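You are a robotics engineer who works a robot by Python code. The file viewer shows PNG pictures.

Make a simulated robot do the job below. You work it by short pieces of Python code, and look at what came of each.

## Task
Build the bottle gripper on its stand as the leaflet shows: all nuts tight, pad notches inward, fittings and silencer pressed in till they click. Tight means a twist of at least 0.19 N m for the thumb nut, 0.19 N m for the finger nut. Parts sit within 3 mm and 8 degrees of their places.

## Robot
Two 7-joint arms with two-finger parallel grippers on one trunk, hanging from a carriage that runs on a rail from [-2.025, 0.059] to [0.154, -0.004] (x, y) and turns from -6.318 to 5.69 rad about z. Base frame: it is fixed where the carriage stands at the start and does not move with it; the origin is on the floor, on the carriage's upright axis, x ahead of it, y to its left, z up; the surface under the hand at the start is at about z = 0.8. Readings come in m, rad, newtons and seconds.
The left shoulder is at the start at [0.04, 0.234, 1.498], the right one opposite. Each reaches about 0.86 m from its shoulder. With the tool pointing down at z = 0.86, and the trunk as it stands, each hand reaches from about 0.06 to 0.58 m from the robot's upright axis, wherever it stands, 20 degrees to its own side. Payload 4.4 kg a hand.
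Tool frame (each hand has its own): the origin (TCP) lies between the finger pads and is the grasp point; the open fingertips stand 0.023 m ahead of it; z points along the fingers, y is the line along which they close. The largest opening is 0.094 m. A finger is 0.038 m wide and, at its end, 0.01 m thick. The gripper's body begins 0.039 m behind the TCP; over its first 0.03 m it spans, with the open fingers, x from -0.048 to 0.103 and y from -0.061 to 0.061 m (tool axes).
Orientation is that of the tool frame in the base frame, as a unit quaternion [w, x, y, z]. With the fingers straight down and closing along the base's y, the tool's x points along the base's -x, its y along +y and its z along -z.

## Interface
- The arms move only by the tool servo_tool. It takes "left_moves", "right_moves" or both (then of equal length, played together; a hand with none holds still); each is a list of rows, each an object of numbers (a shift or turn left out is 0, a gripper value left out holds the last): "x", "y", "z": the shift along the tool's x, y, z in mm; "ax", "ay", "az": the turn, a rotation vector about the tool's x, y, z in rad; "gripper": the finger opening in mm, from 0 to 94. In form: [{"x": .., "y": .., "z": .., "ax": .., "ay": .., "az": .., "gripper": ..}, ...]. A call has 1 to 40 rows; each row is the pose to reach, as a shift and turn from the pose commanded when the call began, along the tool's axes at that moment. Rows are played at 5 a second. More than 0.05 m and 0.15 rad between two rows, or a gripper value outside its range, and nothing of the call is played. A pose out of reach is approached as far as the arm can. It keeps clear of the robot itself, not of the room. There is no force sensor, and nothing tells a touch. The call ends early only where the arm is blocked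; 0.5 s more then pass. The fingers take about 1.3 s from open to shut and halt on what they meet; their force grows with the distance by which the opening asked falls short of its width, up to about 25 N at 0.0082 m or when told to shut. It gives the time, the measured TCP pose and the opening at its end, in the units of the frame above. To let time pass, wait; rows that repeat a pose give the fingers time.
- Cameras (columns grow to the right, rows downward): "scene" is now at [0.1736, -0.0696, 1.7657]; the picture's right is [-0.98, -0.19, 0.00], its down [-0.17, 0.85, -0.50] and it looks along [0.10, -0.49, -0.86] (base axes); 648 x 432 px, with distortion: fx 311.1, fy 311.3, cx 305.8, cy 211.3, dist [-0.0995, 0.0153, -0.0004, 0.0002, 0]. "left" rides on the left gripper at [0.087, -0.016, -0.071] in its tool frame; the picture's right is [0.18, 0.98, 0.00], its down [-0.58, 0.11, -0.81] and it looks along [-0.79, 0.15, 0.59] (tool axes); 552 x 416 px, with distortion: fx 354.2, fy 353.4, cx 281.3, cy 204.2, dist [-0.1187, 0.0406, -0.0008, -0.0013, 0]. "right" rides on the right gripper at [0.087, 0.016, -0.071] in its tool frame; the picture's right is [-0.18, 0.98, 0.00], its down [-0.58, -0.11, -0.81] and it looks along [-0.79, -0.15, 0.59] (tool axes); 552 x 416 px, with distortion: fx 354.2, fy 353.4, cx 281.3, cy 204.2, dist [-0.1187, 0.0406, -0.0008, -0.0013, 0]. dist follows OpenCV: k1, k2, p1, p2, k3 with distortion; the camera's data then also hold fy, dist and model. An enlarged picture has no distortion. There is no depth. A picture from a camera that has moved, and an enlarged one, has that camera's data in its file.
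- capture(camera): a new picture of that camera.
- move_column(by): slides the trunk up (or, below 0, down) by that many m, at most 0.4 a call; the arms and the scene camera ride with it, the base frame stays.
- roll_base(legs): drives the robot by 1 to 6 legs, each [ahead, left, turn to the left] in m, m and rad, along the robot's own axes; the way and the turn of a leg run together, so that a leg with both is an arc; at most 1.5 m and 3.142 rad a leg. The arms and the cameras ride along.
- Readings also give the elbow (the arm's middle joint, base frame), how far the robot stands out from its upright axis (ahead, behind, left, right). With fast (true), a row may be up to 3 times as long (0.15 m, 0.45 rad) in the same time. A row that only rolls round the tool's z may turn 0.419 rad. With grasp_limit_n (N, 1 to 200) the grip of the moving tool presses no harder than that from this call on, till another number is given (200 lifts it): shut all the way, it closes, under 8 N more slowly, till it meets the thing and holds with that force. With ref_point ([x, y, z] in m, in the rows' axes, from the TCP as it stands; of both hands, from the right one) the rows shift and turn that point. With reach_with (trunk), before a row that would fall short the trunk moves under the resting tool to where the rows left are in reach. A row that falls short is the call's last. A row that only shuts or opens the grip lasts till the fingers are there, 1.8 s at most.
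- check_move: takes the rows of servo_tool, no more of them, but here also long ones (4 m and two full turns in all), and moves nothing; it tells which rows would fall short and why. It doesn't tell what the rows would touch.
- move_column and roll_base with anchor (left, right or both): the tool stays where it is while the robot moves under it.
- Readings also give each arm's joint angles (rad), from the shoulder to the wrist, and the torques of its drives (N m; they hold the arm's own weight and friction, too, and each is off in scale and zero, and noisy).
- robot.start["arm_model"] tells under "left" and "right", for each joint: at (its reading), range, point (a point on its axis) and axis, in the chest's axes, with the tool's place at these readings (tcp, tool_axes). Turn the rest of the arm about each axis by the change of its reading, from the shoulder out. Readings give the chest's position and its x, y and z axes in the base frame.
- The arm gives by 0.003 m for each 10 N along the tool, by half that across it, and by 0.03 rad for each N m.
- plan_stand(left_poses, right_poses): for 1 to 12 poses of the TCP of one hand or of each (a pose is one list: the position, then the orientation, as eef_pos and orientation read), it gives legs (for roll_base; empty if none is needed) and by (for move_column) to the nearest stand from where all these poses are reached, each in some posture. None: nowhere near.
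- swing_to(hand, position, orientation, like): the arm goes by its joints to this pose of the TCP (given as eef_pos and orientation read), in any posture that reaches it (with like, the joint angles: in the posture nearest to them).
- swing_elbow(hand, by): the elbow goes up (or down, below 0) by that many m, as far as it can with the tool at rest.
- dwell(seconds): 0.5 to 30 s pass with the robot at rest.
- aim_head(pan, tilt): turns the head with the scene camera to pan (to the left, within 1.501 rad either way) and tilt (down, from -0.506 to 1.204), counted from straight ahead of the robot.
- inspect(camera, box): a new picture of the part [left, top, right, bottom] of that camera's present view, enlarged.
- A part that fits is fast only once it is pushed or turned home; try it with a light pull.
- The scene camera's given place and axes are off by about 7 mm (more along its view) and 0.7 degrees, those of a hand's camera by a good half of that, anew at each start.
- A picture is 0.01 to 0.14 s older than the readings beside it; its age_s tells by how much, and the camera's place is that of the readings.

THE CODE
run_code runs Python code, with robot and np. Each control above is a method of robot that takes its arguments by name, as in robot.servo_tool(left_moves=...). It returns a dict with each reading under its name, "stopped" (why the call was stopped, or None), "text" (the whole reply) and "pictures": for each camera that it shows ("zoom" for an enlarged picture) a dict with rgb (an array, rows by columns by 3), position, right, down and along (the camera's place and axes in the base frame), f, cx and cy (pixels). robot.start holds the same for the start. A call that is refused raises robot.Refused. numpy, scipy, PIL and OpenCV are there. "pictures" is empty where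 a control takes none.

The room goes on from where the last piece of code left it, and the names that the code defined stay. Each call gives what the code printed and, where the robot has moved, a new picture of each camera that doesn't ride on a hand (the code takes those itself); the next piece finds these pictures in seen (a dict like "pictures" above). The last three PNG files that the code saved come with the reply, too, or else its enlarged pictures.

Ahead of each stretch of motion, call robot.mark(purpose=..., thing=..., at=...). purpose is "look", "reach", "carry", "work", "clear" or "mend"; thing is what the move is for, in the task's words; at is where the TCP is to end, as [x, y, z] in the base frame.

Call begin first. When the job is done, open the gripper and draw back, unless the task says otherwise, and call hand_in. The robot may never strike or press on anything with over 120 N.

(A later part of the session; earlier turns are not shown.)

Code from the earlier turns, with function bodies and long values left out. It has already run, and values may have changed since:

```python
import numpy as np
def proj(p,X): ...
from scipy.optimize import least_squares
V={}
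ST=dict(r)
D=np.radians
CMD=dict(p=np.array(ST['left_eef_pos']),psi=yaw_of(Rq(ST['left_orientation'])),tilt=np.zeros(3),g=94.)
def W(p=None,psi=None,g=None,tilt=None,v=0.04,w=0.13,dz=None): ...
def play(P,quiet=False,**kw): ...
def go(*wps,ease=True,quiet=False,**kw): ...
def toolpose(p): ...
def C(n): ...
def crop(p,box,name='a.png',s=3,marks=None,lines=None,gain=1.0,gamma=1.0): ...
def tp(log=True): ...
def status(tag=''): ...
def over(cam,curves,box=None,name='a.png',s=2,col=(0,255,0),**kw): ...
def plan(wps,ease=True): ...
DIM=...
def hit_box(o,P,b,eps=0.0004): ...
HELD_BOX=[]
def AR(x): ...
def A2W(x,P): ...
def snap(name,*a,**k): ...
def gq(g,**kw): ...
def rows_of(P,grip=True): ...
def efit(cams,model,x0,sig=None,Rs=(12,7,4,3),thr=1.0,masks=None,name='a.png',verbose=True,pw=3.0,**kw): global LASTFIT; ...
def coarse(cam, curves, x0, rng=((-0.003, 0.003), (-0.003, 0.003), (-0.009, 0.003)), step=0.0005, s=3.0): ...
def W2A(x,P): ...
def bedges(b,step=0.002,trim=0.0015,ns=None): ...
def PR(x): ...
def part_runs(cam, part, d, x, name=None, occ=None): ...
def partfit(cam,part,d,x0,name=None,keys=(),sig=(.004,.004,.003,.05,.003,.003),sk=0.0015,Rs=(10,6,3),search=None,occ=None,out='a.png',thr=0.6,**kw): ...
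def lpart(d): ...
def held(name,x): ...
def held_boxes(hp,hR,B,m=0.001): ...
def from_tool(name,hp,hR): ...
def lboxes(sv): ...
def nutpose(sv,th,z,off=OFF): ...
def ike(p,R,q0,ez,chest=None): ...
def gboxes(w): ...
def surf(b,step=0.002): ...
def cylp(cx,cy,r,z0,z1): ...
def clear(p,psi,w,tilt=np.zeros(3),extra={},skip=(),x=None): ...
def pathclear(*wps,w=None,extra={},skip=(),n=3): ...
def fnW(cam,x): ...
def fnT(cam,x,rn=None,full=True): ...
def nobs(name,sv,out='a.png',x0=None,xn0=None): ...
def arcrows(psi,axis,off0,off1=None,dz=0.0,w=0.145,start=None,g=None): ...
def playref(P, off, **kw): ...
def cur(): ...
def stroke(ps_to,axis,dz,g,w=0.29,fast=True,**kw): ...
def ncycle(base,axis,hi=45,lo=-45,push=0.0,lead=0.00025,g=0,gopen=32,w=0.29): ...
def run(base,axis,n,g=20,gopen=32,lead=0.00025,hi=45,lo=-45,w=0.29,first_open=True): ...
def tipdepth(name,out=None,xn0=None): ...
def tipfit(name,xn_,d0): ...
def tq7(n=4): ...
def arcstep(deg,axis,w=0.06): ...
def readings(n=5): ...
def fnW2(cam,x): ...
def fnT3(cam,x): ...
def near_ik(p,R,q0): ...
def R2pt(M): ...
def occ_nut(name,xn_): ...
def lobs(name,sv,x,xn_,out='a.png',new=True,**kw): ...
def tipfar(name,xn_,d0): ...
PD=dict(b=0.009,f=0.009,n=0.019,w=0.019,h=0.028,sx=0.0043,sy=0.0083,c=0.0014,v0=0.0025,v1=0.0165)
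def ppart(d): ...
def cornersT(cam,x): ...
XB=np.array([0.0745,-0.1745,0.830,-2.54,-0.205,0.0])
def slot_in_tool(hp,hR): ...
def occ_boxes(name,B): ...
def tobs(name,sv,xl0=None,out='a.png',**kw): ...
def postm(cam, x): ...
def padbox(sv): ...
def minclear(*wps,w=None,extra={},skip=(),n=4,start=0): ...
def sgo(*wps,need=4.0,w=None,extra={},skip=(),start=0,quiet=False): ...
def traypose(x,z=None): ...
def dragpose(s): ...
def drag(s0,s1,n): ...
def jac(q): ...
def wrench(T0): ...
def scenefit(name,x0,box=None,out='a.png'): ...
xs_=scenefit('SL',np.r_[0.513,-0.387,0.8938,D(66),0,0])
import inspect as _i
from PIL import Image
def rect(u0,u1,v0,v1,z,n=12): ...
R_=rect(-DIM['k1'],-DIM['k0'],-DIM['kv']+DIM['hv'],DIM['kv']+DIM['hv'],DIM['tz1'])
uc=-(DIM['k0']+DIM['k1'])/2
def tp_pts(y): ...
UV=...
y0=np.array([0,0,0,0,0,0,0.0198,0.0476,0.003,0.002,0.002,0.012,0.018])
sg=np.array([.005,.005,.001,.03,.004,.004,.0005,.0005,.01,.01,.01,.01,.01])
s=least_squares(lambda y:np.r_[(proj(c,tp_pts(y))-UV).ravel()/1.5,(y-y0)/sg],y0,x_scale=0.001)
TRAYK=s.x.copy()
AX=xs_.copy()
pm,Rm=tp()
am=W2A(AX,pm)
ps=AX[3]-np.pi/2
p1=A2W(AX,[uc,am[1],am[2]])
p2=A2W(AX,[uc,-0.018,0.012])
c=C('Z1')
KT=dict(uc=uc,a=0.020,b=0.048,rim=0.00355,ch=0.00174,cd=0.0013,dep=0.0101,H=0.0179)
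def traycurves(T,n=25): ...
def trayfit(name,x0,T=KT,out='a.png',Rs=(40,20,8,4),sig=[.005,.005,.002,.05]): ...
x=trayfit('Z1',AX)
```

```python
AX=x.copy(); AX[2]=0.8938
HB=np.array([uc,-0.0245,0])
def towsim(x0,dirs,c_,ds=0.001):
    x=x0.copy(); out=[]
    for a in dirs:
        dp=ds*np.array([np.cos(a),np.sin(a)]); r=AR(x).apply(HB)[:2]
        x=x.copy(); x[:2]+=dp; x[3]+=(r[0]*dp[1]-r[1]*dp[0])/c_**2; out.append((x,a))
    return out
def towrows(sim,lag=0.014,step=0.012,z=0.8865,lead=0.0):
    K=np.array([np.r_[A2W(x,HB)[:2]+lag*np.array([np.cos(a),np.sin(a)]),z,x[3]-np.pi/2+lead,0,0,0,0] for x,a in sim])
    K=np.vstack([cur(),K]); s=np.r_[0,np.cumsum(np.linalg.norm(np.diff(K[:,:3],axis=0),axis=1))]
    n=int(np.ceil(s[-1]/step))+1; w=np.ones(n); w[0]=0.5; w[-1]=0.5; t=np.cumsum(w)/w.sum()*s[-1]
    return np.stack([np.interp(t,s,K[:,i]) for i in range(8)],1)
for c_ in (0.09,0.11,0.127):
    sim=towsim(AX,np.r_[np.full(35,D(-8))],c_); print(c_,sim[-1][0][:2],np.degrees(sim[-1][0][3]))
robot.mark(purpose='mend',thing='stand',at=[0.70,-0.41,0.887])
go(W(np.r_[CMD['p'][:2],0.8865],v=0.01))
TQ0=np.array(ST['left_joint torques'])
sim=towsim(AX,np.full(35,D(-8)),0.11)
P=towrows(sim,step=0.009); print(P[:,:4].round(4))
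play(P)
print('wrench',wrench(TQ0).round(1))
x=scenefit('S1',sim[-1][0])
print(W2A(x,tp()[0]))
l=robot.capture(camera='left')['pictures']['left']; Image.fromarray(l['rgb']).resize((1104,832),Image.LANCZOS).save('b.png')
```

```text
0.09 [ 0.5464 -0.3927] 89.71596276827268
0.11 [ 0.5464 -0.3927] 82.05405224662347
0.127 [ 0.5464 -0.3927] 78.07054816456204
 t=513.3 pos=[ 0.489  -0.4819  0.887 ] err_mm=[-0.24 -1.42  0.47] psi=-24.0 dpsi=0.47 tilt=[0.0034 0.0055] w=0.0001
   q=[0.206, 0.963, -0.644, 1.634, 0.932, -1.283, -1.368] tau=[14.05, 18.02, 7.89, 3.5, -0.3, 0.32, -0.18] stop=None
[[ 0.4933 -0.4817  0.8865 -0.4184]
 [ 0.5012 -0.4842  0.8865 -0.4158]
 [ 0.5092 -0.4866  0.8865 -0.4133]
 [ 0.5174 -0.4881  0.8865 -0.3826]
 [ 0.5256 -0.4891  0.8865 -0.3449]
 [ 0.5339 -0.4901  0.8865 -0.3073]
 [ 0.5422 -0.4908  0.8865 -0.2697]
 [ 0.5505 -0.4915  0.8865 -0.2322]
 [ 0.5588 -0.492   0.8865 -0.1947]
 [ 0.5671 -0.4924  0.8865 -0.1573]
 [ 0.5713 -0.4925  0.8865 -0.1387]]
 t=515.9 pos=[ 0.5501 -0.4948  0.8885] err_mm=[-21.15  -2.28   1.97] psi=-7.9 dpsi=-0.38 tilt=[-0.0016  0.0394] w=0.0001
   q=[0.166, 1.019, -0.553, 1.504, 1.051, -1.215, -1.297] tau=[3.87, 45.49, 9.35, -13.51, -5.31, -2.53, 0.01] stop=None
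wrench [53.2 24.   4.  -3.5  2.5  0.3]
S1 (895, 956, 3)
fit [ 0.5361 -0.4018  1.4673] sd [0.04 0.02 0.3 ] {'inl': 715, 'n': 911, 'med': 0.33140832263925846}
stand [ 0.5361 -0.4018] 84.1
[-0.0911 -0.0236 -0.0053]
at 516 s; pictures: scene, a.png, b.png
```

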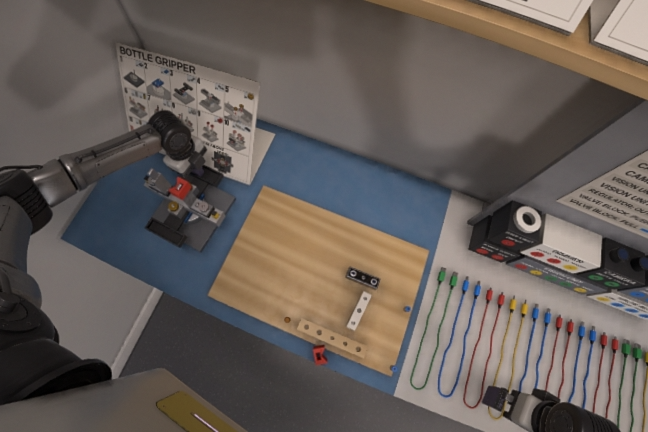

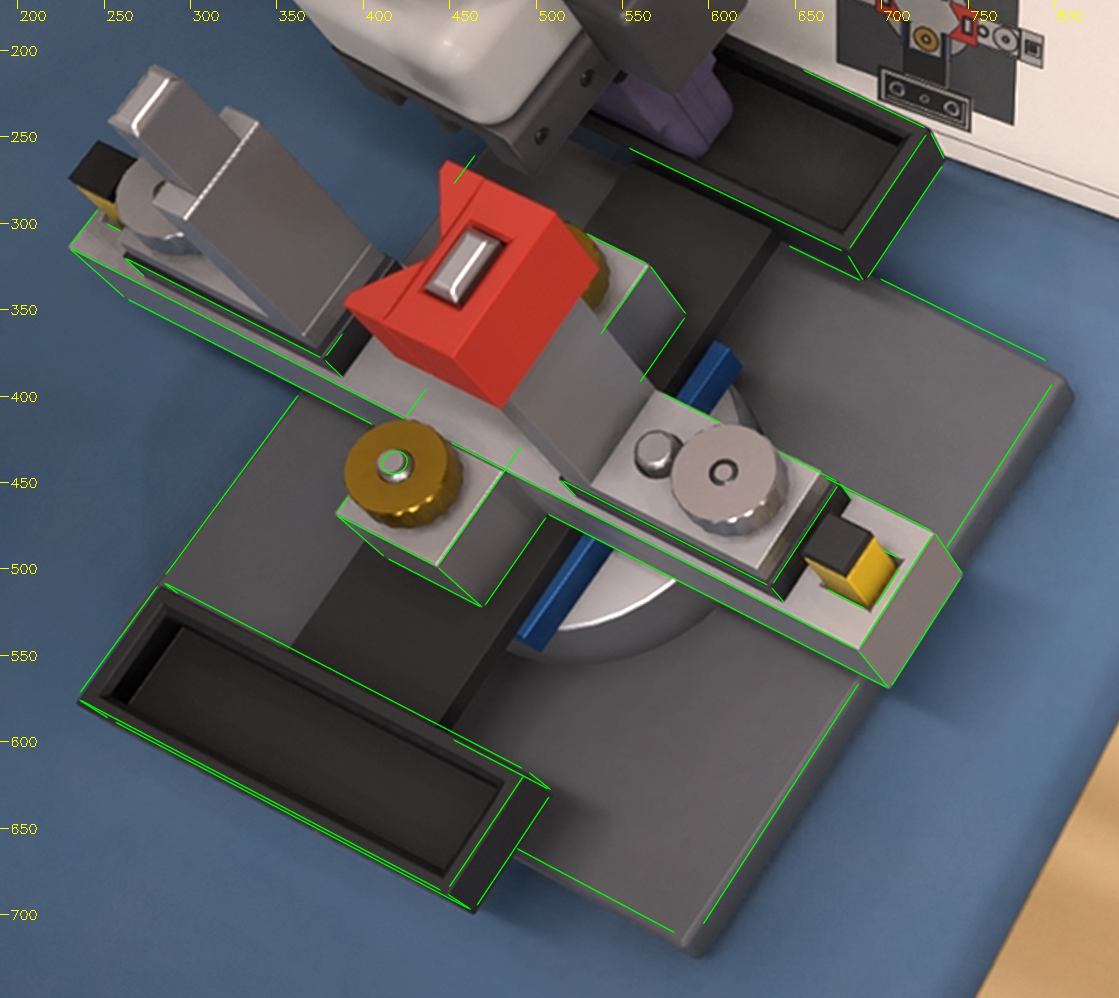

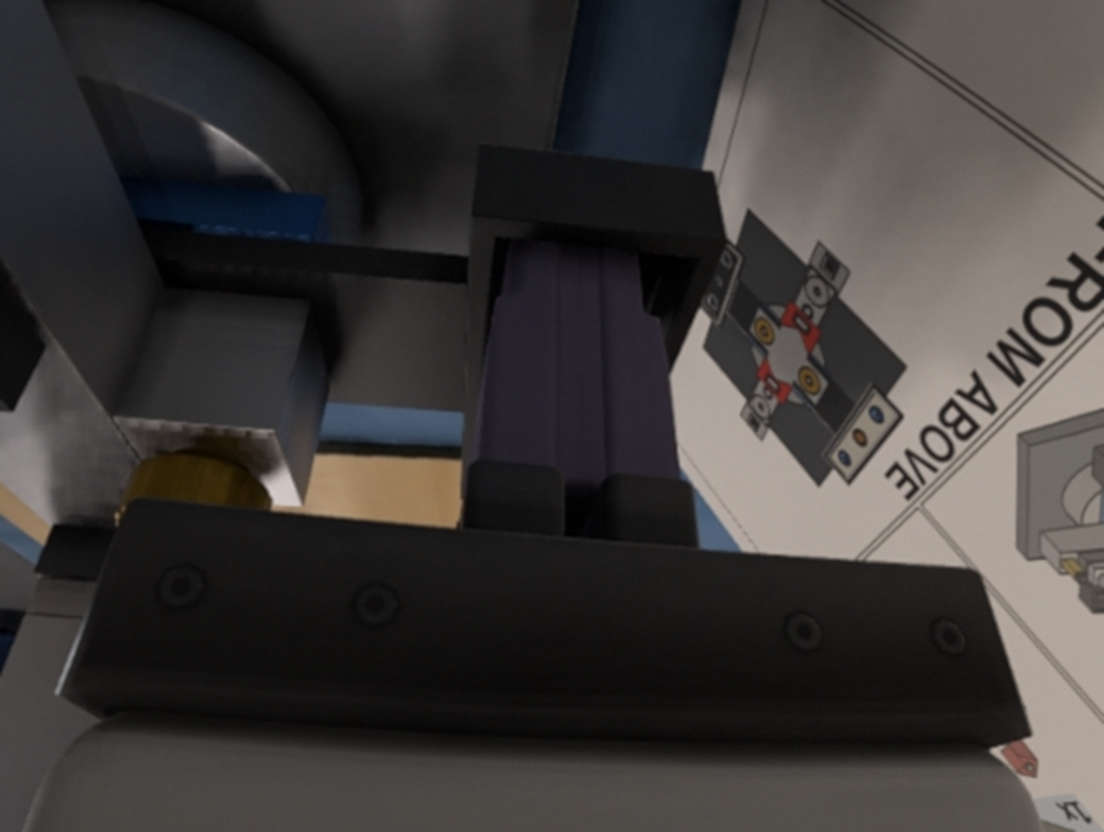

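```python
from scipy.optimize import minimize_scalar
XS1=x.copy(); XS0=AX.copy()
CORN=np.array([[1,1],[1,-1],[-1,-1],[-1,1]])*0.089
def normals(Rc,F,h):
    act=np.ones(4,bool)
    for _ in range(3):
        A=np.vstack([np.ones(4),Rc.T])[:,act]; b=np.r_[1,F*h]
        N=np.zeros(4); N[act]=np.linalg.pinv(A)@b
        if (N>=-1e-9).all(): break
        act[np.argmin(N)]=False
    return np.maximum(N,0)
def twist(x,vh,mu,hb,h=0.068,pyr=False):
    R2=AR(x).as_matrix()[:2,:2]; Rc=CORN@R2.T; r=R2@hb[:2]; F=vh/np.linalg.norm(vh)*mu*0.7
    for _ in range(25):
        N=normals(Rc,F,h); vel=lambda w:vh+w*np.c_[-(Rc-r)[:,1],(Rc-r)[:,0]]
        w=minimize_scalar(lambda w:(N*np.sqrt((vel(w)**2).sum(1)+1e-4)).sum(),bounds=(-30,30),method='bounded').x
        v=vel(w); Fn=mu*(N[:,None]*v/np.sqrt((v**2).sum(1)+1e-4)[:,None]).sum(0); F=0.6*F+0.4*Fn
    return vh+w*np.array([r[1],-r[0]]),w,F
def hsim(x0,path,mu,hb=HB):
    x=x0.copy(); out=[]
    for a,b in zip(path[:-1],path[1:]):
        d=b-a; L=np.linalg.norm(d); v,w,F=twist(x,d/L,mu,hb); x=x.copy(); hp=A2W(x,hb)[:2]+d; x[3]+=w*L; x[:2]+=hp-A2W(x,hb)[:2]; out.append((x,F))
    return out
HB=np.array([-0.0915,-0.0236,0])
h0=A2W(XS0,HB)[:2]; h1=A2W(XS1,HB)[:2]; print(h0,h1)
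for mu in (0.4,0.7,1.0,1.2):
    o=hsim(XS0,np.linspace(h0,h1,12),mu); print(mu,o[-1][0][:2].round(4),round(np.degrees(o[-1][0][3]),1),o[-1][1].round(2),np.degrees(np.arctan2(*o[-1][1][::-1])).round(0))
print(XS1[:2],np.degrees(XS1[3]))
```

```text
[ 0.4959 -0.481 ] [ 0.5501 -0.4952]
0.4 [ 0.5426 -0.4009] 79.5 [ 0.29 -0.05] -10.0
0.7 [ 0.5421 -0.4009] 79.8 [ 0.5  -0.01] -1.0
1.0 [ 0.5417 -0.401 ] 80.1 [0.69 0.1 ] 8.0
1.2 [ 0.5414 -0.401 ] 80.2 [0.8  0.19] 13.0
[ 0.5361 -0.4018] 84.06793802145063
at 516 s; pictures: none, as the robot has not moved
```

```python
C4=CORN.copy()
for sc in (0.85,0.7,0.55):
  for mu in (0.5,0.8,1.0):
    CORN=C4*sc
    o=hsim(XS0,np.linspace(h0,h1,12),mu); print(sc,mu,o[-1][0][:2].round(4),round(np.degrees(o[-1][0][3]),1),o[-1][1].round(2),np.degrees(np.arctan2(*o[-1][1][::-1])).round(0))
hT=A2W(np.array([0.68,-0.378,0.8938,D(155),0,0]),HB)[:2]; print(hT)
def bez(a,b,c_,n=40): t=np.linspace(0,1,n)[:,None]; return (1-t)**2*a+2*t*(1-t)*b+t*t*c_
def lowy(x): return A2W(x,np.c_[C4,np.zeros(4)])[:,1].min()
for sc,mu in ((0.7,0.8),(1.0,1.0),(0.55,0.7)):
  CORN=C4*sc
  for mid in ([0.66,-0.44],[0.68,-0.47],[0.72,-0.48]):
    o=hsim(XS1,bez(h1,np.array(mid),hT),mu); print(sc,mu,mid,o[-1][0][:2].round(4),round(np.degrees(o[-1][0][3]),1),'lowest y',min(lowy(k[0]) for k in o).round(4))
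```

```text
0.85 0.5 [ 0.5386 -0.4013] 81.8 [ 0.33 -0.02] -4.0
0.85 0.8 [ 0.5382 -0.4013] 82.1 [0.51 0.06] 7.0
0.85 1.0 [ 0.538  -0.4013] 82.2 [0.62 0.15] 14.0
0.7 0.5 [ 0.5341 -0.4019] 84.5 [ 0.3 -0. ] -1.0
0.7 0.8 [ 0.5339 -0.4019] 84.6 [0.45 0.1 ] 12.0
0.7 1.0 [ 0.5339 -0.4019] 84.6 [0.53 0.2 ] 20.0
0.55 0.5 [ 0.5292 -0.4028] 87.4 [ 0.23 -0.23] -45.0
0.55 0.8 [ 0.5293 -0.4027] 87.4 [ 0.36 -0.29] -38.0
0.55 1.0 [ 0.5294 -0.4027] 87.3 [ 0.44 -0.29] -33.0
[ 0.7729 -0.3953]
0.7 0.8 [0.66, -0.44] [ 0.6749 -0.4002] 166.2 lowest y -0.5122
0.7 0.8 [0.68, -0.47] [ 0.6751 -0.4043] 168.6 lowest y -0.5265
0.7 0.8 [0.72, -0.48] [ 0.6755 -0.41  ] 171.9 lowest y -0.5412
1.0 1.0 [0.66, -0.44] [ 0.6796 -0.3694] 148.0 lowest y -0.4948
1.0 1.0 [0.68, -0.47] [ 0.6794 -0.3699] 148.3 lowest y -0.5051
1.0 1.0 [0.72, -0.48] [ 0.6786 -0.3728] 150.0 lowest y -0.5202
0.55 0.7 [0.66, -0.44] [ 0.6772 -0.4201] 177.8 lowest y -0.5245
0.55 0.7 [0.68, -0.47] [ 0.6813 -0.434 ] 186.3 lowest y -0.5386
0.55 0.7 [0.72, -0.48] [ 0.687  -0.4465] 194.3 lowest y -0.5547
at 516 s; pictures: none, as the robot has not moved
```

```python
CORN=C4*0.77
def tow(x0,path,frac,lag1,step=0.011,z=0.8855,mu=1.0,lead=0.0):
    o=hsim(x0,path,mu); print('end of plan',o[-1][0][:2].round(4),round(np.degrees(o[-1][0][3]),1),'lowest y',min(lowy(k[0]) for k in o).round(4),'F/W',o[-1][1].round(2))
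    n=int(len(o)*frac); o=o[:n]; lag0=CMD['p'][:2]-path[0]; d0=CMD['psi']-(x0[3]-np.pi/2)
    K=np.array([np.r_[A2W(x,HB)[:2]+lag0+(np.array(lag1)-lag0)*(i+1)/n,z,x[3]-np.pi/2+d0+(lead-d0)*(i+1)/n,0,0,0,0] for i,(x,F) in enumerate(o)])
    K=np.vstack([cur(),K]); s=np.r_[0,np.cumsum(np.linalg.norm(np.diff(K[:,:3],axis=0),axis=1))]
    m=int(np.ceil(s[-1]/step))+1; w=np.ones(m); w[0]=0.5; w[-1]=0.5; t=np.cumsum(w)/w.sum()*s[-1]
    print('stop at',o[-1][0][:2].round(4),round(np.degrees(o[-1][0][3]),1))
    return np.stack([np.interp(t,s,K[:,i]) for i in range(8)],1),o[-1][0]
P,xe=tow(XS1,bez(h1,np.array([0.66,-0.445]),np.array([0.776,-0.405])),0.45,[0.023,0.004])
print(P[:,:4].round(4))
print(robot.check_move(left_moves=rows_of(P))['text'])
play(P)
print('wrench',wrench(TQ0).round(1))
XS2=scenefit('S2',xe)
print(W2A(XS2,tp()[0]))
l=robot.capture(camera='left')['pictures']['left']; Image.fromarray(l['rgb']).resize((1104,832),Image.LANCZOS).save('b.png')
```

```text
end of plan [ 0.6781 -0.4053] 163.5 lowest y -0.5167 F/W [0.9  0.14]
stop at [ 0.584  -0.3822] 115.8
[[ 0.576  -0.4903  0.8857 -0.1094]
 [ 0.5856 -0.4859  0.8855 -0.0506]
 [ 0.5952 -0.4815  0.8855  0.0072]
 [ 0.6049 -0.4771  0.8855  0.0647]
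 [ 0.6145 -0.4729  0.8855  0.1221]
 [ 0.6242 -0.4686  0.8855  0.1798]
 [ 0.6339 -0.4644  0.8855  0.2382]
 [ 0.6436 -0.4603  0.8855  0.2976]
 [ 0.6534 -0.4562  0.8855  0.358 ]
 [ 0.6632 -0.4522  0.8855  0.4196]
 [ 0.6681 -0.4502  0.8855  0.4508]]
every row is in reach
 t=518.5 pos=[ 0.6542 -0.4623  0.8886] err_mm=[-13.84 -12.04   3.12] psi=25.8 dpsi=0.91 tilt=[-0.0263  0.0288] w=0.0001
   q=[-0.073, 1.143, -0.38, 1.428, 1.187, -1.063, -0.894] tau=[-7.53, 37.75, 2.36, -11.87, -3.35, -4.14, -0.76] stop=None
wrench [44.4 69.3 23.3 -7.4  3.  -0.4]
S2 (904, 967, 3)
fit [ 0.5903 -0.3943  2.0581] sd [0.04 0.03 0.35] {'inl': 752, 'n': 909, 'med': 0.4738154108505933}
stand [ 0.5903 -0.3943] 117.9
[-0.09   -0.0247 -0.0052]
at 519 s; pictures: scene, a.png, b.png
```

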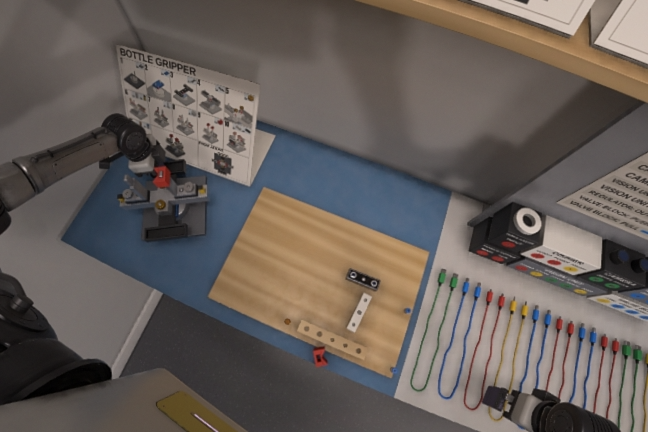

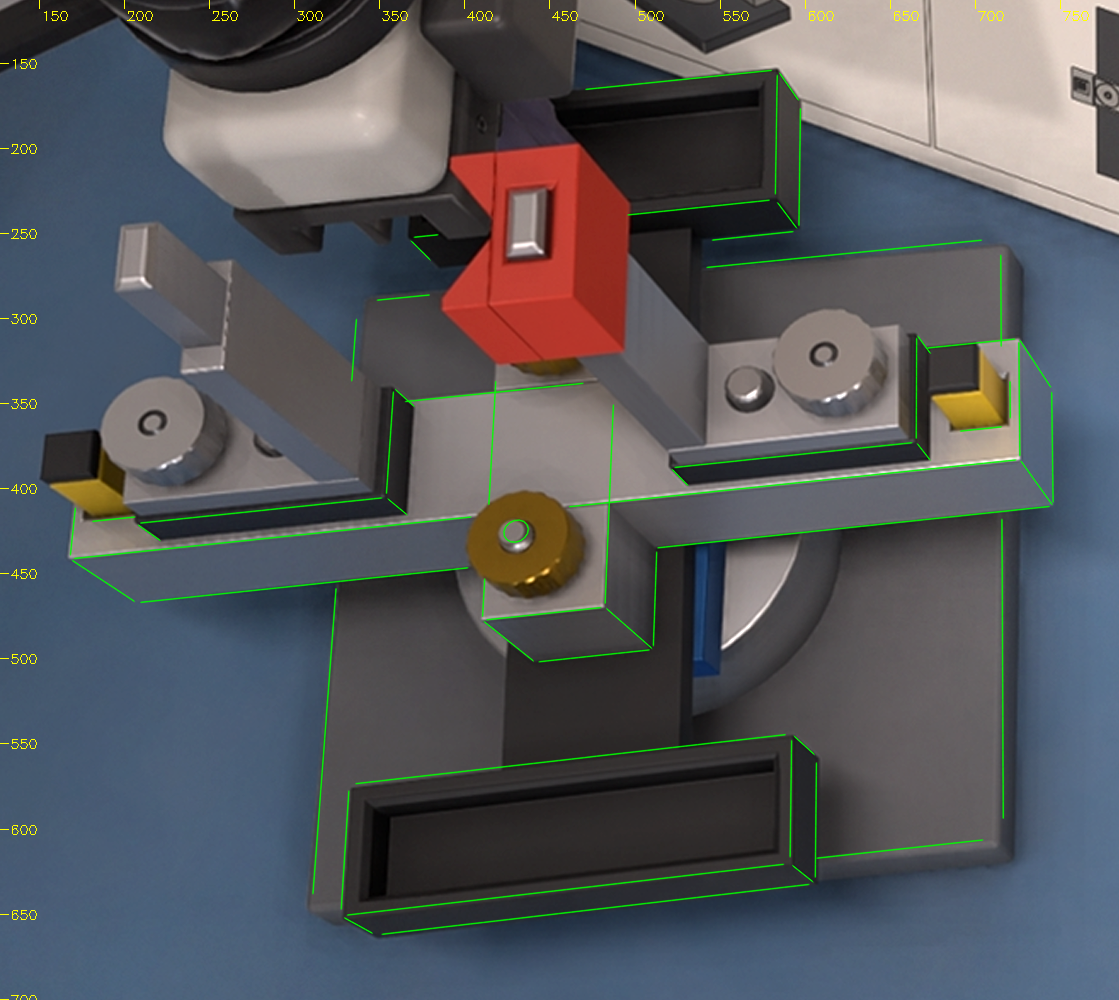

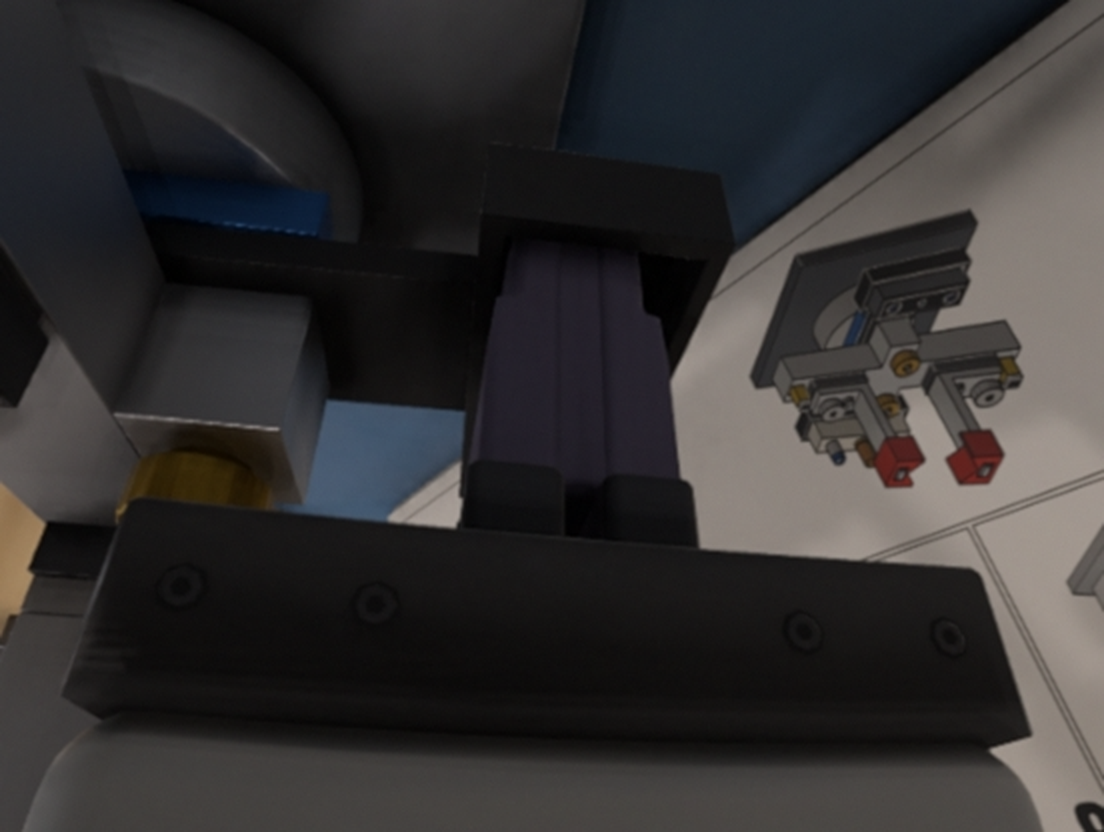

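```python
h2=A2W(XS2,HB)[:2]
for sc in (0.9,0.77,0.65):
    CORN=C4*sc; o=hsim(XS1,np.linspace(h1,h2,20),1.0); print(sc,o[-1][0][:2].round(4),round(np.degrees(o[-1][0][3]),1))
print(XS2[:2],np.degrees(XS2[3]),h2)
for sc in (0.9,0.77):
  CORN=C4*sc
  for mid,end in (([0.71,-0.432],[0.776,-0.402]),([0.72,-0.42],[0.776,-0.402]),([0.72,-0.415],[0.776,-0.395])):
    o=hsim(XS2,bez(h2,np.array(mid),np.array(end)),1.0); print(sc,mid,end,o[-1][0][:2].round(4),round(np.degrees(o[-1][0][3]),1),'lowest y',min(lowy(k[0]) for k in o).round(4),o[-1][1].round(2))
```

```text
0.9 [ 0.594  -0.3903] 113.4
0.77 [ 0.589  -0.3945] 117.3
0.65 [ 0.5841 -0.3991] 121.2
[ 0.5903 -0.3943] 117.92275671852227 [ 0.654  -0.4641]
0.9 [0.71, -0.432] [0.776, -0.402] [ 0.6809 -0.3926] 158.4 lowest y -0.5152 [0.86 0.21]
0.9 [0.72, -0.42] [0.776, -0.402] [ 0.681  -0.3918] 157.9 lowest y -0.5143 [0.9  0.14]
0.9 [0.72, -0.415] [0.776, -0.395] [ 0.6808 -0.3863] 158.7 lowest y -0.5141 [0.89 0.17]
0.77 [0.71, -0.432] [0.776, -0.402] [ 0.6802 -0.4034] 164.6 lowest y -0.5182 [0.87 0.21]
0.77 [0.72, -0.42] [0.776, -0.402] [ 0.6802 -0.4035] 164.7 lowest y -0.5152 [0.93 0.13]
0.77 [0.72, -0.415] [0.776, -0.395] [ 0.6801 -0.3979] 165.5 lowest y -0.5144 [0.91 0.16]
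at 519 s; pictures: none, as the robot has not moved
```

```python
CORN=C4*0.79
print([ (k,ST[k]) for k in ST if 'elbow' in k])
P,xe=tow(XS2,bez(h2,np.array([0.705,-0.408]),np.array([0.778,-0.392])),0.55,[0.016,0.008])
print(P[:,:4].round(4))
print(robot.check_move(left_moves=rows_of(P))['text'])
play(P)
XS3=scenefit('S3',xe)
print(W2A(XS3,tp()[0])); print([ (k,ST[k]) for k in ST if 'elbow' in k])
l=robot.capture(camera='left')['pictures']['left']; Image.fromarray(l['rgb']).resize((1104,832),Image.LANCZOS).save('b.png')
```

```text
[('left_elbow', [0.6987, -0.1703, 1.2126]), ('right_elbow', [-0.2738, 0.1052, 1.0687])]
end of plan [ 0.6822 -0.3938] 164.9 lowest y -0.5137 F/W [0.96 0.08]
stop at [ 0.6274 -0.3795] 142.4
[[ 0.672  -0.4466  0.8855  0.4819]
 [ 0.6801 -0.4395  0.8855  0.5442]
 [ 0.6885 -0.4328  0.8855  0.6079]
 [ 0.6973 -0.4266  0.8855  0.6733]
 [ 0.7064 -0.4209  0.8855  0.7407]
 [ 0.7158 -0.4156  0.8855  0.8099]
 [ 0.7254 -0.4109  0.8855  0.8799]
 [ 0.7303 -0.4087  0.8855  0.9148]]
every row is in reach
 t=520.4 pos=[ 0.7158 -0.4206  0.8898] err_mm=[-14.48 -11.94   4.28] psi=52.4 dpsi=0.54 tilt=[-0.0229  0.0351] w=0.0001
   q=[-0.305, 1.208, -0.223, 1.375, 1.318, -0.97, -0.595] tau=[-10.56, 33.98, 1.71, -14.59, -4.08, -3.04, -0.26] stop=None
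S3 (914, 981, 3)
fit [ 0.628  -0.3841  2.4831] sd [0.03 0.03 0.39] {'inl': 828, 'n': 981, 'med': 0.5221064360238066}
stand [ 0.628  -0.3841] 142.3
[-0.0918 -0.0249 -0.004 ]
[('left_elbow', [0.7124, -0.1431, 1.2383]), ('right_elbow', [-0.2738, 0.1052, 1.0687])]
at 520 s; pictures: scene, a.png, b.png
```

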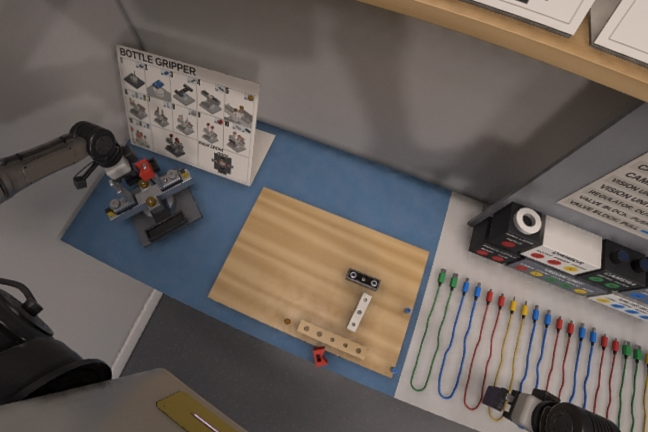

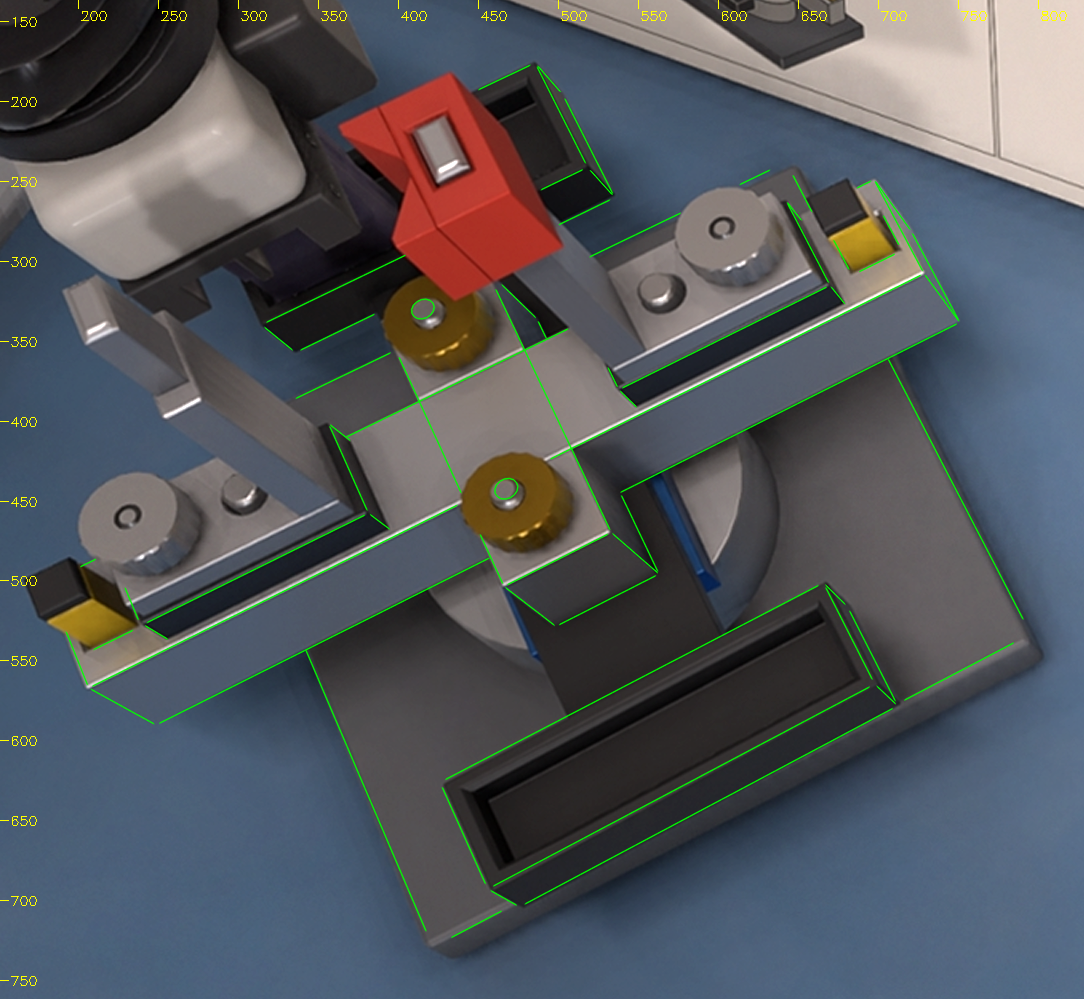

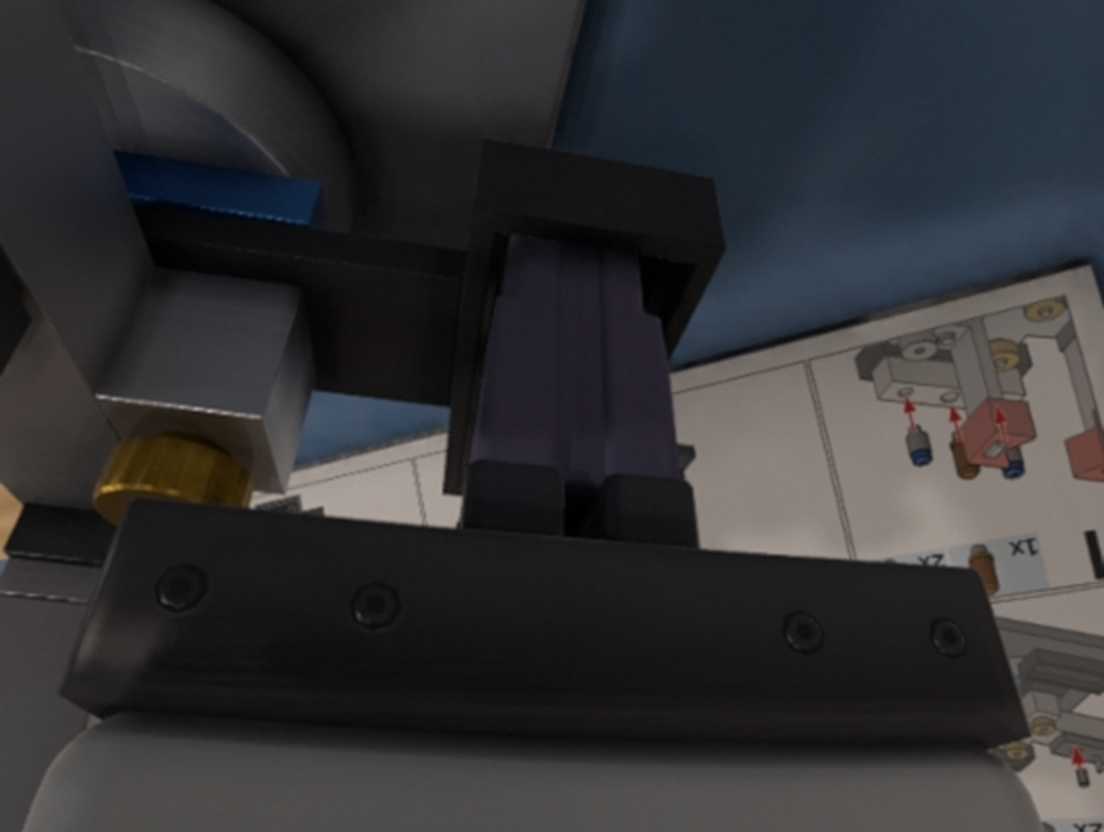

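```python
h3=A2W(XS3,HB)[:2]
P,xe=tow(XS3,bez(h3,np.array([0.745,-0.405]),np.array([0.779,-0.400]),n=24),1.0,[0.026,0.005],z=0.884,step=0.010)
print(P[:,:4].round(4))
print(robot.check_move(left_moves=rows_of(P))['text'])
play(P)
XS4=scenefit('S4',xe)
print(W2A(XS4,tp()[0])); print([ (k,ST[k]) for k in ST if 'elbow' in k])
l=robot.capture(camera='left')['pictures']['left']; Image.fromarray(l['rgb']).resize((1104,832),Image.LANCZOS).save('b.png')
```

```text
end of plan [ 0.6842 -0.3999] 164.6 lowest y -0.5094 F/W [0.98 0.04]
stop at [ 0.6842 -0.3999] 164.6
[[ 0.7345 -0.4073  0.884   0.9385]
 [ 0.7436 -0.4046  0.884   0.9892]
 [ 0.7528 -0.4023  0.884   1.0398]
 [ 0.7621 -0.4005  0.884   1.0904]
 [ 0.7715 -0.3989  0.884   1.1412]
 [ 0.7809 -0.3978  0.884   1.1917]
 [ 0.7904 -0.397   0.884   1.2405]
 [ 0.7999 -0.3966  0.884   1.2837]
 [ 0.8046 -0.3965  0.884   1.3019]]
every row is in reach
 t=522.6 pos=[ 0.7851 -0.4016  0.8872] err_mm=[-19.56  -5.08   3.18] psi=74.6 dpsi=-1.48 tilt=[-0.0029  0.0446] w=0.0001
   q=[-0.323, 1.196, -0.148, 1.161, 1.45, -1.0, -0.522] tau=[-5.9, 35.28, 6.05, -23.39, -5.68, 2.79, 1.97] stop=None
S4 (924, 1000, 3)
fit [ 0.6808 -0.3881  2.7802] sd [0.03 0.03 0.43] {'inl': 845, 'n': 990, 'med': 0.4805737828003703}
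stand [ 0.6808 -0.3881] 159.3
[-0.1023 -0.0242 -0.0066]
[('left_elbow', [0.7153, -0.1402, 1.235]), ('right_elbow', [-0.2738, 0.1052, 1.0687])]
at 523 s; pictures: scene, a.png, b.png
```

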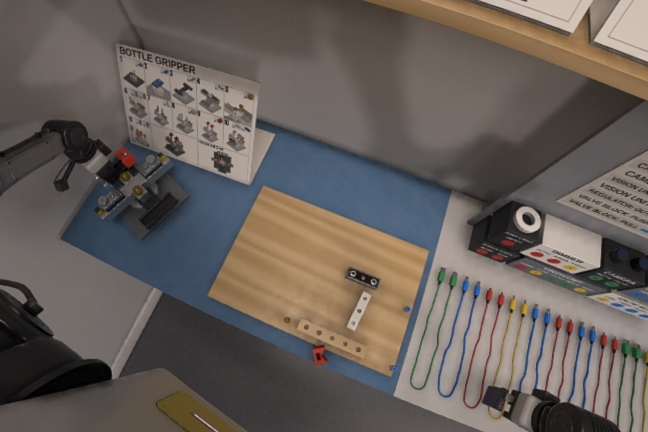

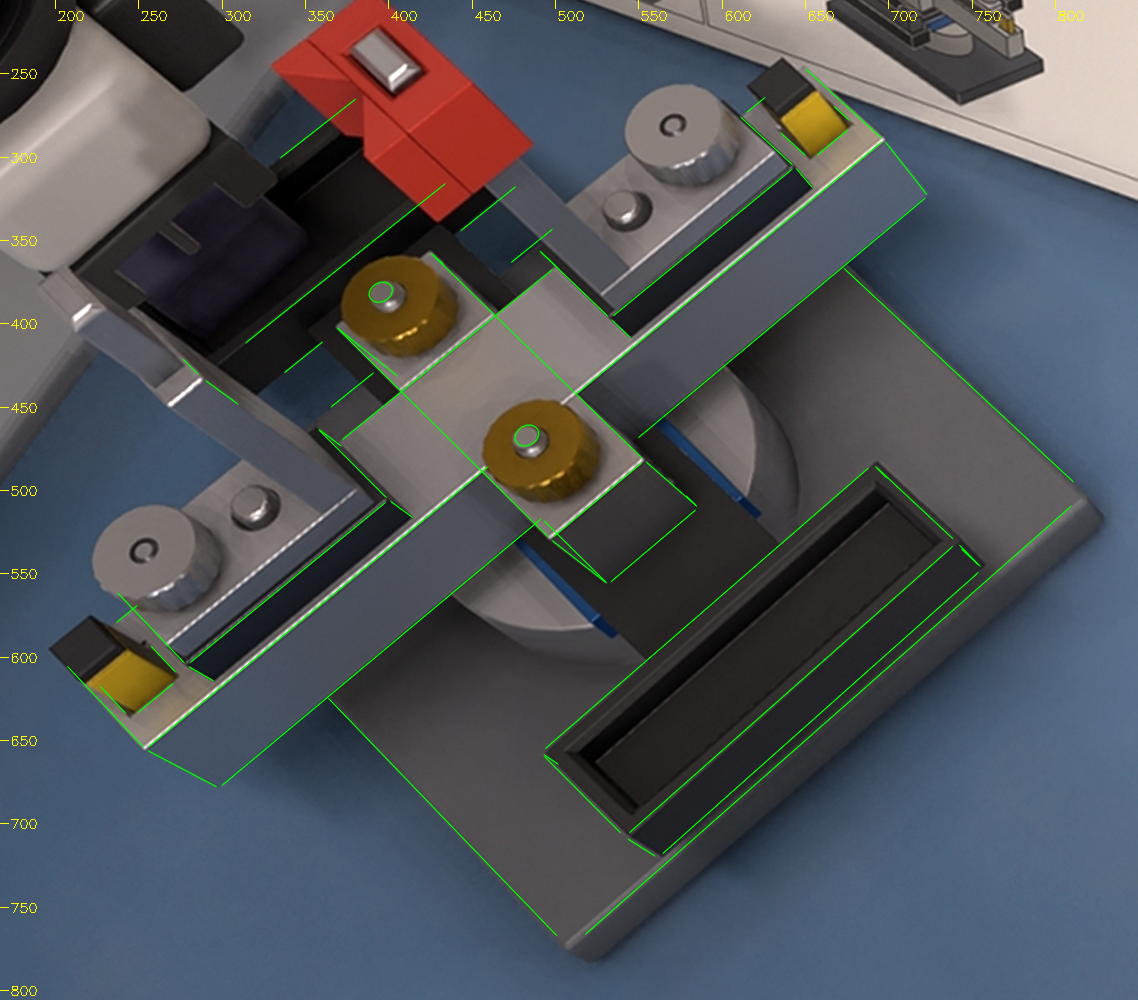

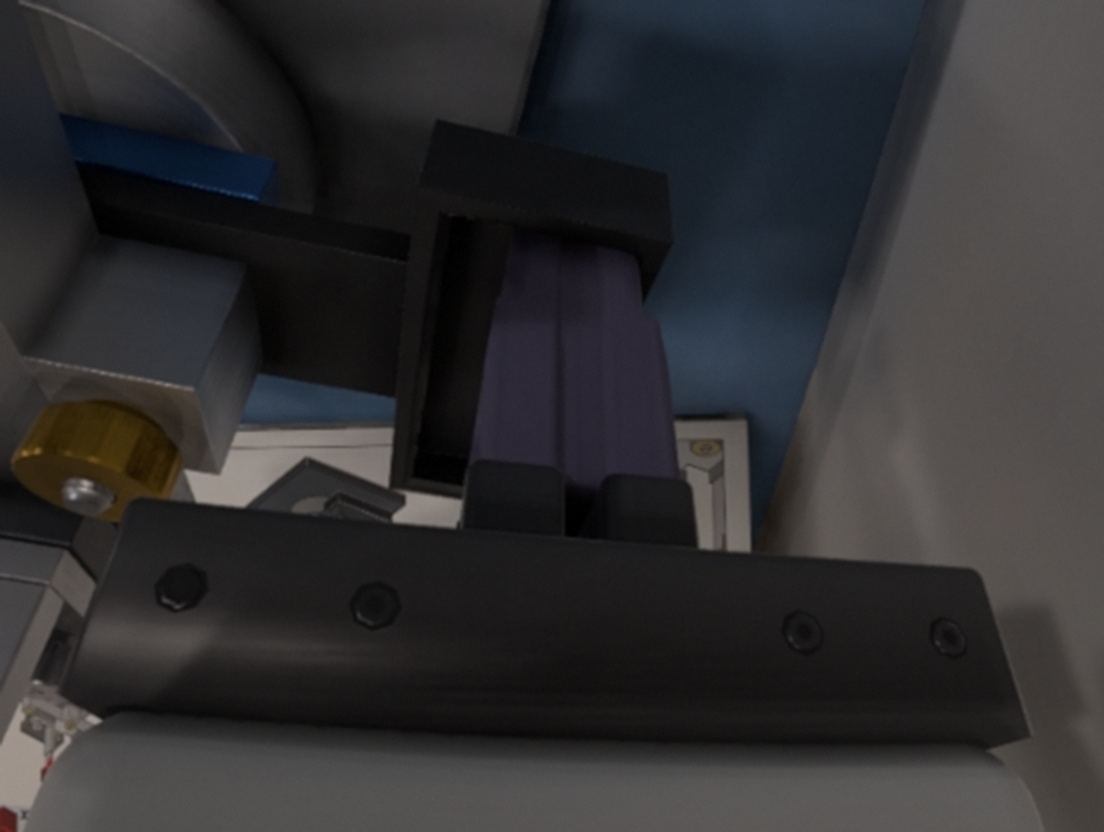

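```python
AX=XS4.copy(); BPSI=AX[3]-np.pi/2; eu=AR(AX).apply([1,0,0]); ev=AR(AX).apply([0,1,0])
pc=A2W(AX,[uc-0.001,-0.021,-0.006])
go(W(pc,BPSI,v=0.009,w=0.06))
print(W2A(AX,tp()[0]))
robot.mark(purpose='clear',thing='stand',at=[pc[0],pc[1],1.05])
wp=(W(np.r_[pc[:2],0.915],v=0.02),W(np.r_[pc[:2],1.05],g=48,v=0.04))
print(minclear(*wp,start=2))
print(plan(wp).round(3))
```

```text
t=524.1 pos=[ 0.7785 -0.4027  0.8883] err_mm=[ 0.09 -0.21  0.55] psi=69.3 dpsi=0.21 tilt=[0.0039 0.0038] w=0.0001
   q=[-0.321, 1.203, -0.176, 1.218, 1.381, -0.984, -0.485] tau=[6.1, 29.11, 8.26, 0.78, -0.03, -0.04, -0.07] stop=None
[-0.0965 -0.0208 -0.0055]
((np.float64(18.7), 'tip-1', 'tnut-1'), 2, [0.778, -0.403, 0.932])
[[ 0.778 -0.403  0.898  1.209  0.     0.     0.     0.   ]
 [ 0.778 -0.403  0.922  1.209  0.     0.     0.    48.   ]
 [ 0.778 -0.403  0.962  1.209  0.     0.     0.    48.   ]
 [ 0.778 -0.403  1.003  1.209  0.     0.     0.    48.   ]
 [ 0.778 -0.403  1.036  1.209  0.     0.     0.    48.   ]
 [ 0.778 -0.403  1.05   1.209  0.     0.     0.    48.   ]]
at 524 s; pictures: scene
```

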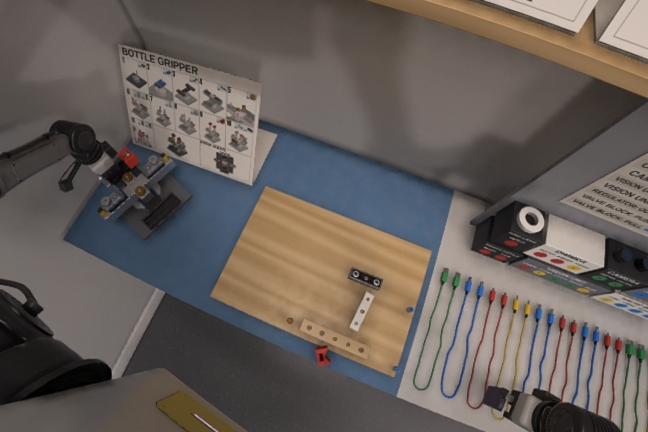

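```python
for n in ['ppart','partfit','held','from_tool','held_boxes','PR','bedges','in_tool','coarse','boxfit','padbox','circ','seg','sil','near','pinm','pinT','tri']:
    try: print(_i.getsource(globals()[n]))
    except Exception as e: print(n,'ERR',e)
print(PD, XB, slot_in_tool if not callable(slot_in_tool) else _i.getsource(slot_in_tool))
snap('SL',[255,255,430,385],6,'scene',save=None)
crop(C('SL'),[0,0,V['SL']['rgb'].shape[1],V['SL']['rgb'].shape[0]],'a.png',1.1,gain=1.3);
```

```text
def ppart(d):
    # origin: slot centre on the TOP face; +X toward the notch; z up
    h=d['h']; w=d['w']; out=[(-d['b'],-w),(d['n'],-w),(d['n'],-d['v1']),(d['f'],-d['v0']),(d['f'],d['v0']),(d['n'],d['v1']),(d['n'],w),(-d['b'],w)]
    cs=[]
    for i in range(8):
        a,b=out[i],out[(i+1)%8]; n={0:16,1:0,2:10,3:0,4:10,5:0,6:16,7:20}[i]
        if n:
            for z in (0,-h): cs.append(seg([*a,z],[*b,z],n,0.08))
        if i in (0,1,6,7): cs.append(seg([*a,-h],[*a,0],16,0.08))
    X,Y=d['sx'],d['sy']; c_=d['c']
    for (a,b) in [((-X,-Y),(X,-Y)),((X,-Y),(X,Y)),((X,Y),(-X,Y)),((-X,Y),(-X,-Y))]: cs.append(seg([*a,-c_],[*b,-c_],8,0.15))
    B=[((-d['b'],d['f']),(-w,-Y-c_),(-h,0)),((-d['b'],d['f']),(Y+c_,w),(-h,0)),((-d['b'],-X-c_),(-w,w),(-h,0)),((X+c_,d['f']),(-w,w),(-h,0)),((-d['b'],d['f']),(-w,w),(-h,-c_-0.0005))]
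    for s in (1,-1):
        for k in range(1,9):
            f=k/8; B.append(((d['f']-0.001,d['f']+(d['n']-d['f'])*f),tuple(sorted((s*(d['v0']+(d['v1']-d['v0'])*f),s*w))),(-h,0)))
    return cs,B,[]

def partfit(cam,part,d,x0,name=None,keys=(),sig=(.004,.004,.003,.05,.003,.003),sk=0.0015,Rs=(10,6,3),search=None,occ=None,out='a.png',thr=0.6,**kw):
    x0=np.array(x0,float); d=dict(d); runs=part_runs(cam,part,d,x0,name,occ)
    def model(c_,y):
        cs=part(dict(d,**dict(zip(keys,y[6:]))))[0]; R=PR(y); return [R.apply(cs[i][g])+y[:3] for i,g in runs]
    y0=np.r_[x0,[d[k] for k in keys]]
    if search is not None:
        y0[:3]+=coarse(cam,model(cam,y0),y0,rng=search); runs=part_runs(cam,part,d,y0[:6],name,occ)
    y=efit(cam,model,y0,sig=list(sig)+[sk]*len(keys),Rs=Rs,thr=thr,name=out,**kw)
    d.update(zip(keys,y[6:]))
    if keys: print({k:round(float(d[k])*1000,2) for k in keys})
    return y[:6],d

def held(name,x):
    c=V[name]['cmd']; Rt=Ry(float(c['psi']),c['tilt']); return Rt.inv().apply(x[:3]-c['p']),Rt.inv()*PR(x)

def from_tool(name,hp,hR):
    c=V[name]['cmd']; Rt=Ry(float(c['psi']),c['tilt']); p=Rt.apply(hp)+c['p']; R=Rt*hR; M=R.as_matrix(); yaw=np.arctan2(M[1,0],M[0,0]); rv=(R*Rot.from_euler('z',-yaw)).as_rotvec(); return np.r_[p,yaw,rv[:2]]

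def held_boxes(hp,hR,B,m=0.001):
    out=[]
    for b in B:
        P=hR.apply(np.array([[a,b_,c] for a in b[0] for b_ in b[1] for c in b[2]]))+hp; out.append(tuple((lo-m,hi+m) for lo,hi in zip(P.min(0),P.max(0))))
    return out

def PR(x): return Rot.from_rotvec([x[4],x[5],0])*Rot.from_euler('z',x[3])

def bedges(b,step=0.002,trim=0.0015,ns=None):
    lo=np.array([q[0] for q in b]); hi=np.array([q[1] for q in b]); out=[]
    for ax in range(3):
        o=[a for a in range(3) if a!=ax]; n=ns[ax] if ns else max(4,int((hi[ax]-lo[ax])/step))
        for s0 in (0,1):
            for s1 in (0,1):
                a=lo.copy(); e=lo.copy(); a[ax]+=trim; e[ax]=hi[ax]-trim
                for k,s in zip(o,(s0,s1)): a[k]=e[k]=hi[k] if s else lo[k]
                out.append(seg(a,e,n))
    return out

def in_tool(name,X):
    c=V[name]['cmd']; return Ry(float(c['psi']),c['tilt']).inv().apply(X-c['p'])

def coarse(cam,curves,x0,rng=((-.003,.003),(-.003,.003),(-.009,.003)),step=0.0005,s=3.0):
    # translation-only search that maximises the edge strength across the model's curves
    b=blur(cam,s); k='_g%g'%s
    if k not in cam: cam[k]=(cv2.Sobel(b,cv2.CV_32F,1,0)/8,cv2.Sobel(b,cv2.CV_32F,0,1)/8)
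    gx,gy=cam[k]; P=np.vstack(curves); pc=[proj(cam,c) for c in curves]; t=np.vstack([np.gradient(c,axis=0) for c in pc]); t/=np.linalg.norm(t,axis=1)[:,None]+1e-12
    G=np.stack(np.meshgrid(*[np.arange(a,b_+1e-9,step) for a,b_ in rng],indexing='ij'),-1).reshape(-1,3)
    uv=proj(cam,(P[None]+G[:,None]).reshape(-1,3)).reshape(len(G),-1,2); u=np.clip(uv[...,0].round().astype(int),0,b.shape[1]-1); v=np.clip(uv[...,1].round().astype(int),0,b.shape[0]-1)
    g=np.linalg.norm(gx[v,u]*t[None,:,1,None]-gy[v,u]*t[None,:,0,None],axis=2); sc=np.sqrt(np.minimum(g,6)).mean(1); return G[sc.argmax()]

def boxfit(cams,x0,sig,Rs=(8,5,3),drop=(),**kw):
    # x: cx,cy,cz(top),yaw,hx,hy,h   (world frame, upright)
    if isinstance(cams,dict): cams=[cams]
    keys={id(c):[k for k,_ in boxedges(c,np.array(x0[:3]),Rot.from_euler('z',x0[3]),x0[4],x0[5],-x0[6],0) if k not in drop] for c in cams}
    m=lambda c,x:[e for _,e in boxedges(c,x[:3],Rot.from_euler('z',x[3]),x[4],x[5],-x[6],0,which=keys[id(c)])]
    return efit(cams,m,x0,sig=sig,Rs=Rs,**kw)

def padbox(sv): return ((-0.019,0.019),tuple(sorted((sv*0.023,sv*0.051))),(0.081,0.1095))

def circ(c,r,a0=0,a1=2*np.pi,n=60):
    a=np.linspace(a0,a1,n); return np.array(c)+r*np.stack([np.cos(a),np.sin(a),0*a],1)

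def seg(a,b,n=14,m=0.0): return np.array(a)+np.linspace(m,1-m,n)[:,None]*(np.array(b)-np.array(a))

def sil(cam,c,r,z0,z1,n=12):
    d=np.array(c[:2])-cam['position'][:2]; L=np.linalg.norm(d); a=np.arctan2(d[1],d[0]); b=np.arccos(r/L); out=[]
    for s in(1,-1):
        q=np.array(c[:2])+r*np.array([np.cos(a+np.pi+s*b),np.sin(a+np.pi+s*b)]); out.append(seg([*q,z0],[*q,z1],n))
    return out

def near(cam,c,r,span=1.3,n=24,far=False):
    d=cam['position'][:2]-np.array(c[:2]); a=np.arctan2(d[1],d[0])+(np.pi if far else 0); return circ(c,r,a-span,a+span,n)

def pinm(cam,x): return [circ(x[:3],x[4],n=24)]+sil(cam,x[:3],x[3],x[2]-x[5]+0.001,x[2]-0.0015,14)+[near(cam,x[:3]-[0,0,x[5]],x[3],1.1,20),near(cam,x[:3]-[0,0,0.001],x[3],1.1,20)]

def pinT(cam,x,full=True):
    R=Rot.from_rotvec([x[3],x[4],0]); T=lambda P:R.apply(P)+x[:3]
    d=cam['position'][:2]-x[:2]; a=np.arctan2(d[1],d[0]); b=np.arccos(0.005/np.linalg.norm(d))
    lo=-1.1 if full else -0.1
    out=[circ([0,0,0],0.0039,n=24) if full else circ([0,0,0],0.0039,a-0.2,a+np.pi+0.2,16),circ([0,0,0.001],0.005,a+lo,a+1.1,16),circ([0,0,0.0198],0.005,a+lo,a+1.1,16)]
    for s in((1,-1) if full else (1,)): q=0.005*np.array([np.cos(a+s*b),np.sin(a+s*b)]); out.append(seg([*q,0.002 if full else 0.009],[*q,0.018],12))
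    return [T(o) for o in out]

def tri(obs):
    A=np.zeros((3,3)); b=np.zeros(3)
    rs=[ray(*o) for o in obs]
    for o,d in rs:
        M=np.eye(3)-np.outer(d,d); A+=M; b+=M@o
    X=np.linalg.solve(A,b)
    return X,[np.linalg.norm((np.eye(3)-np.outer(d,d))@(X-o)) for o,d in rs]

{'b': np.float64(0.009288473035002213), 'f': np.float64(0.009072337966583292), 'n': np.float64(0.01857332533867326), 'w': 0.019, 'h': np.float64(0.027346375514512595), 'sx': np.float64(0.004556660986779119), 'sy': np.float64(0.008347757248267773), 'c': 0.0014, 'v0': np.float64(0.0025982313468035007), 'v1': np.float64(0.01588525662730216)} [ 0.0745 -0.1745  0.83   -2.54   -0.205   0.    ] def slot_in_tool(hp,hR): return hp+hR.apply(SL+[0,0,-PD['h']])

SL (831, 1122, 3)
at 524 s; pictures: a.png
```

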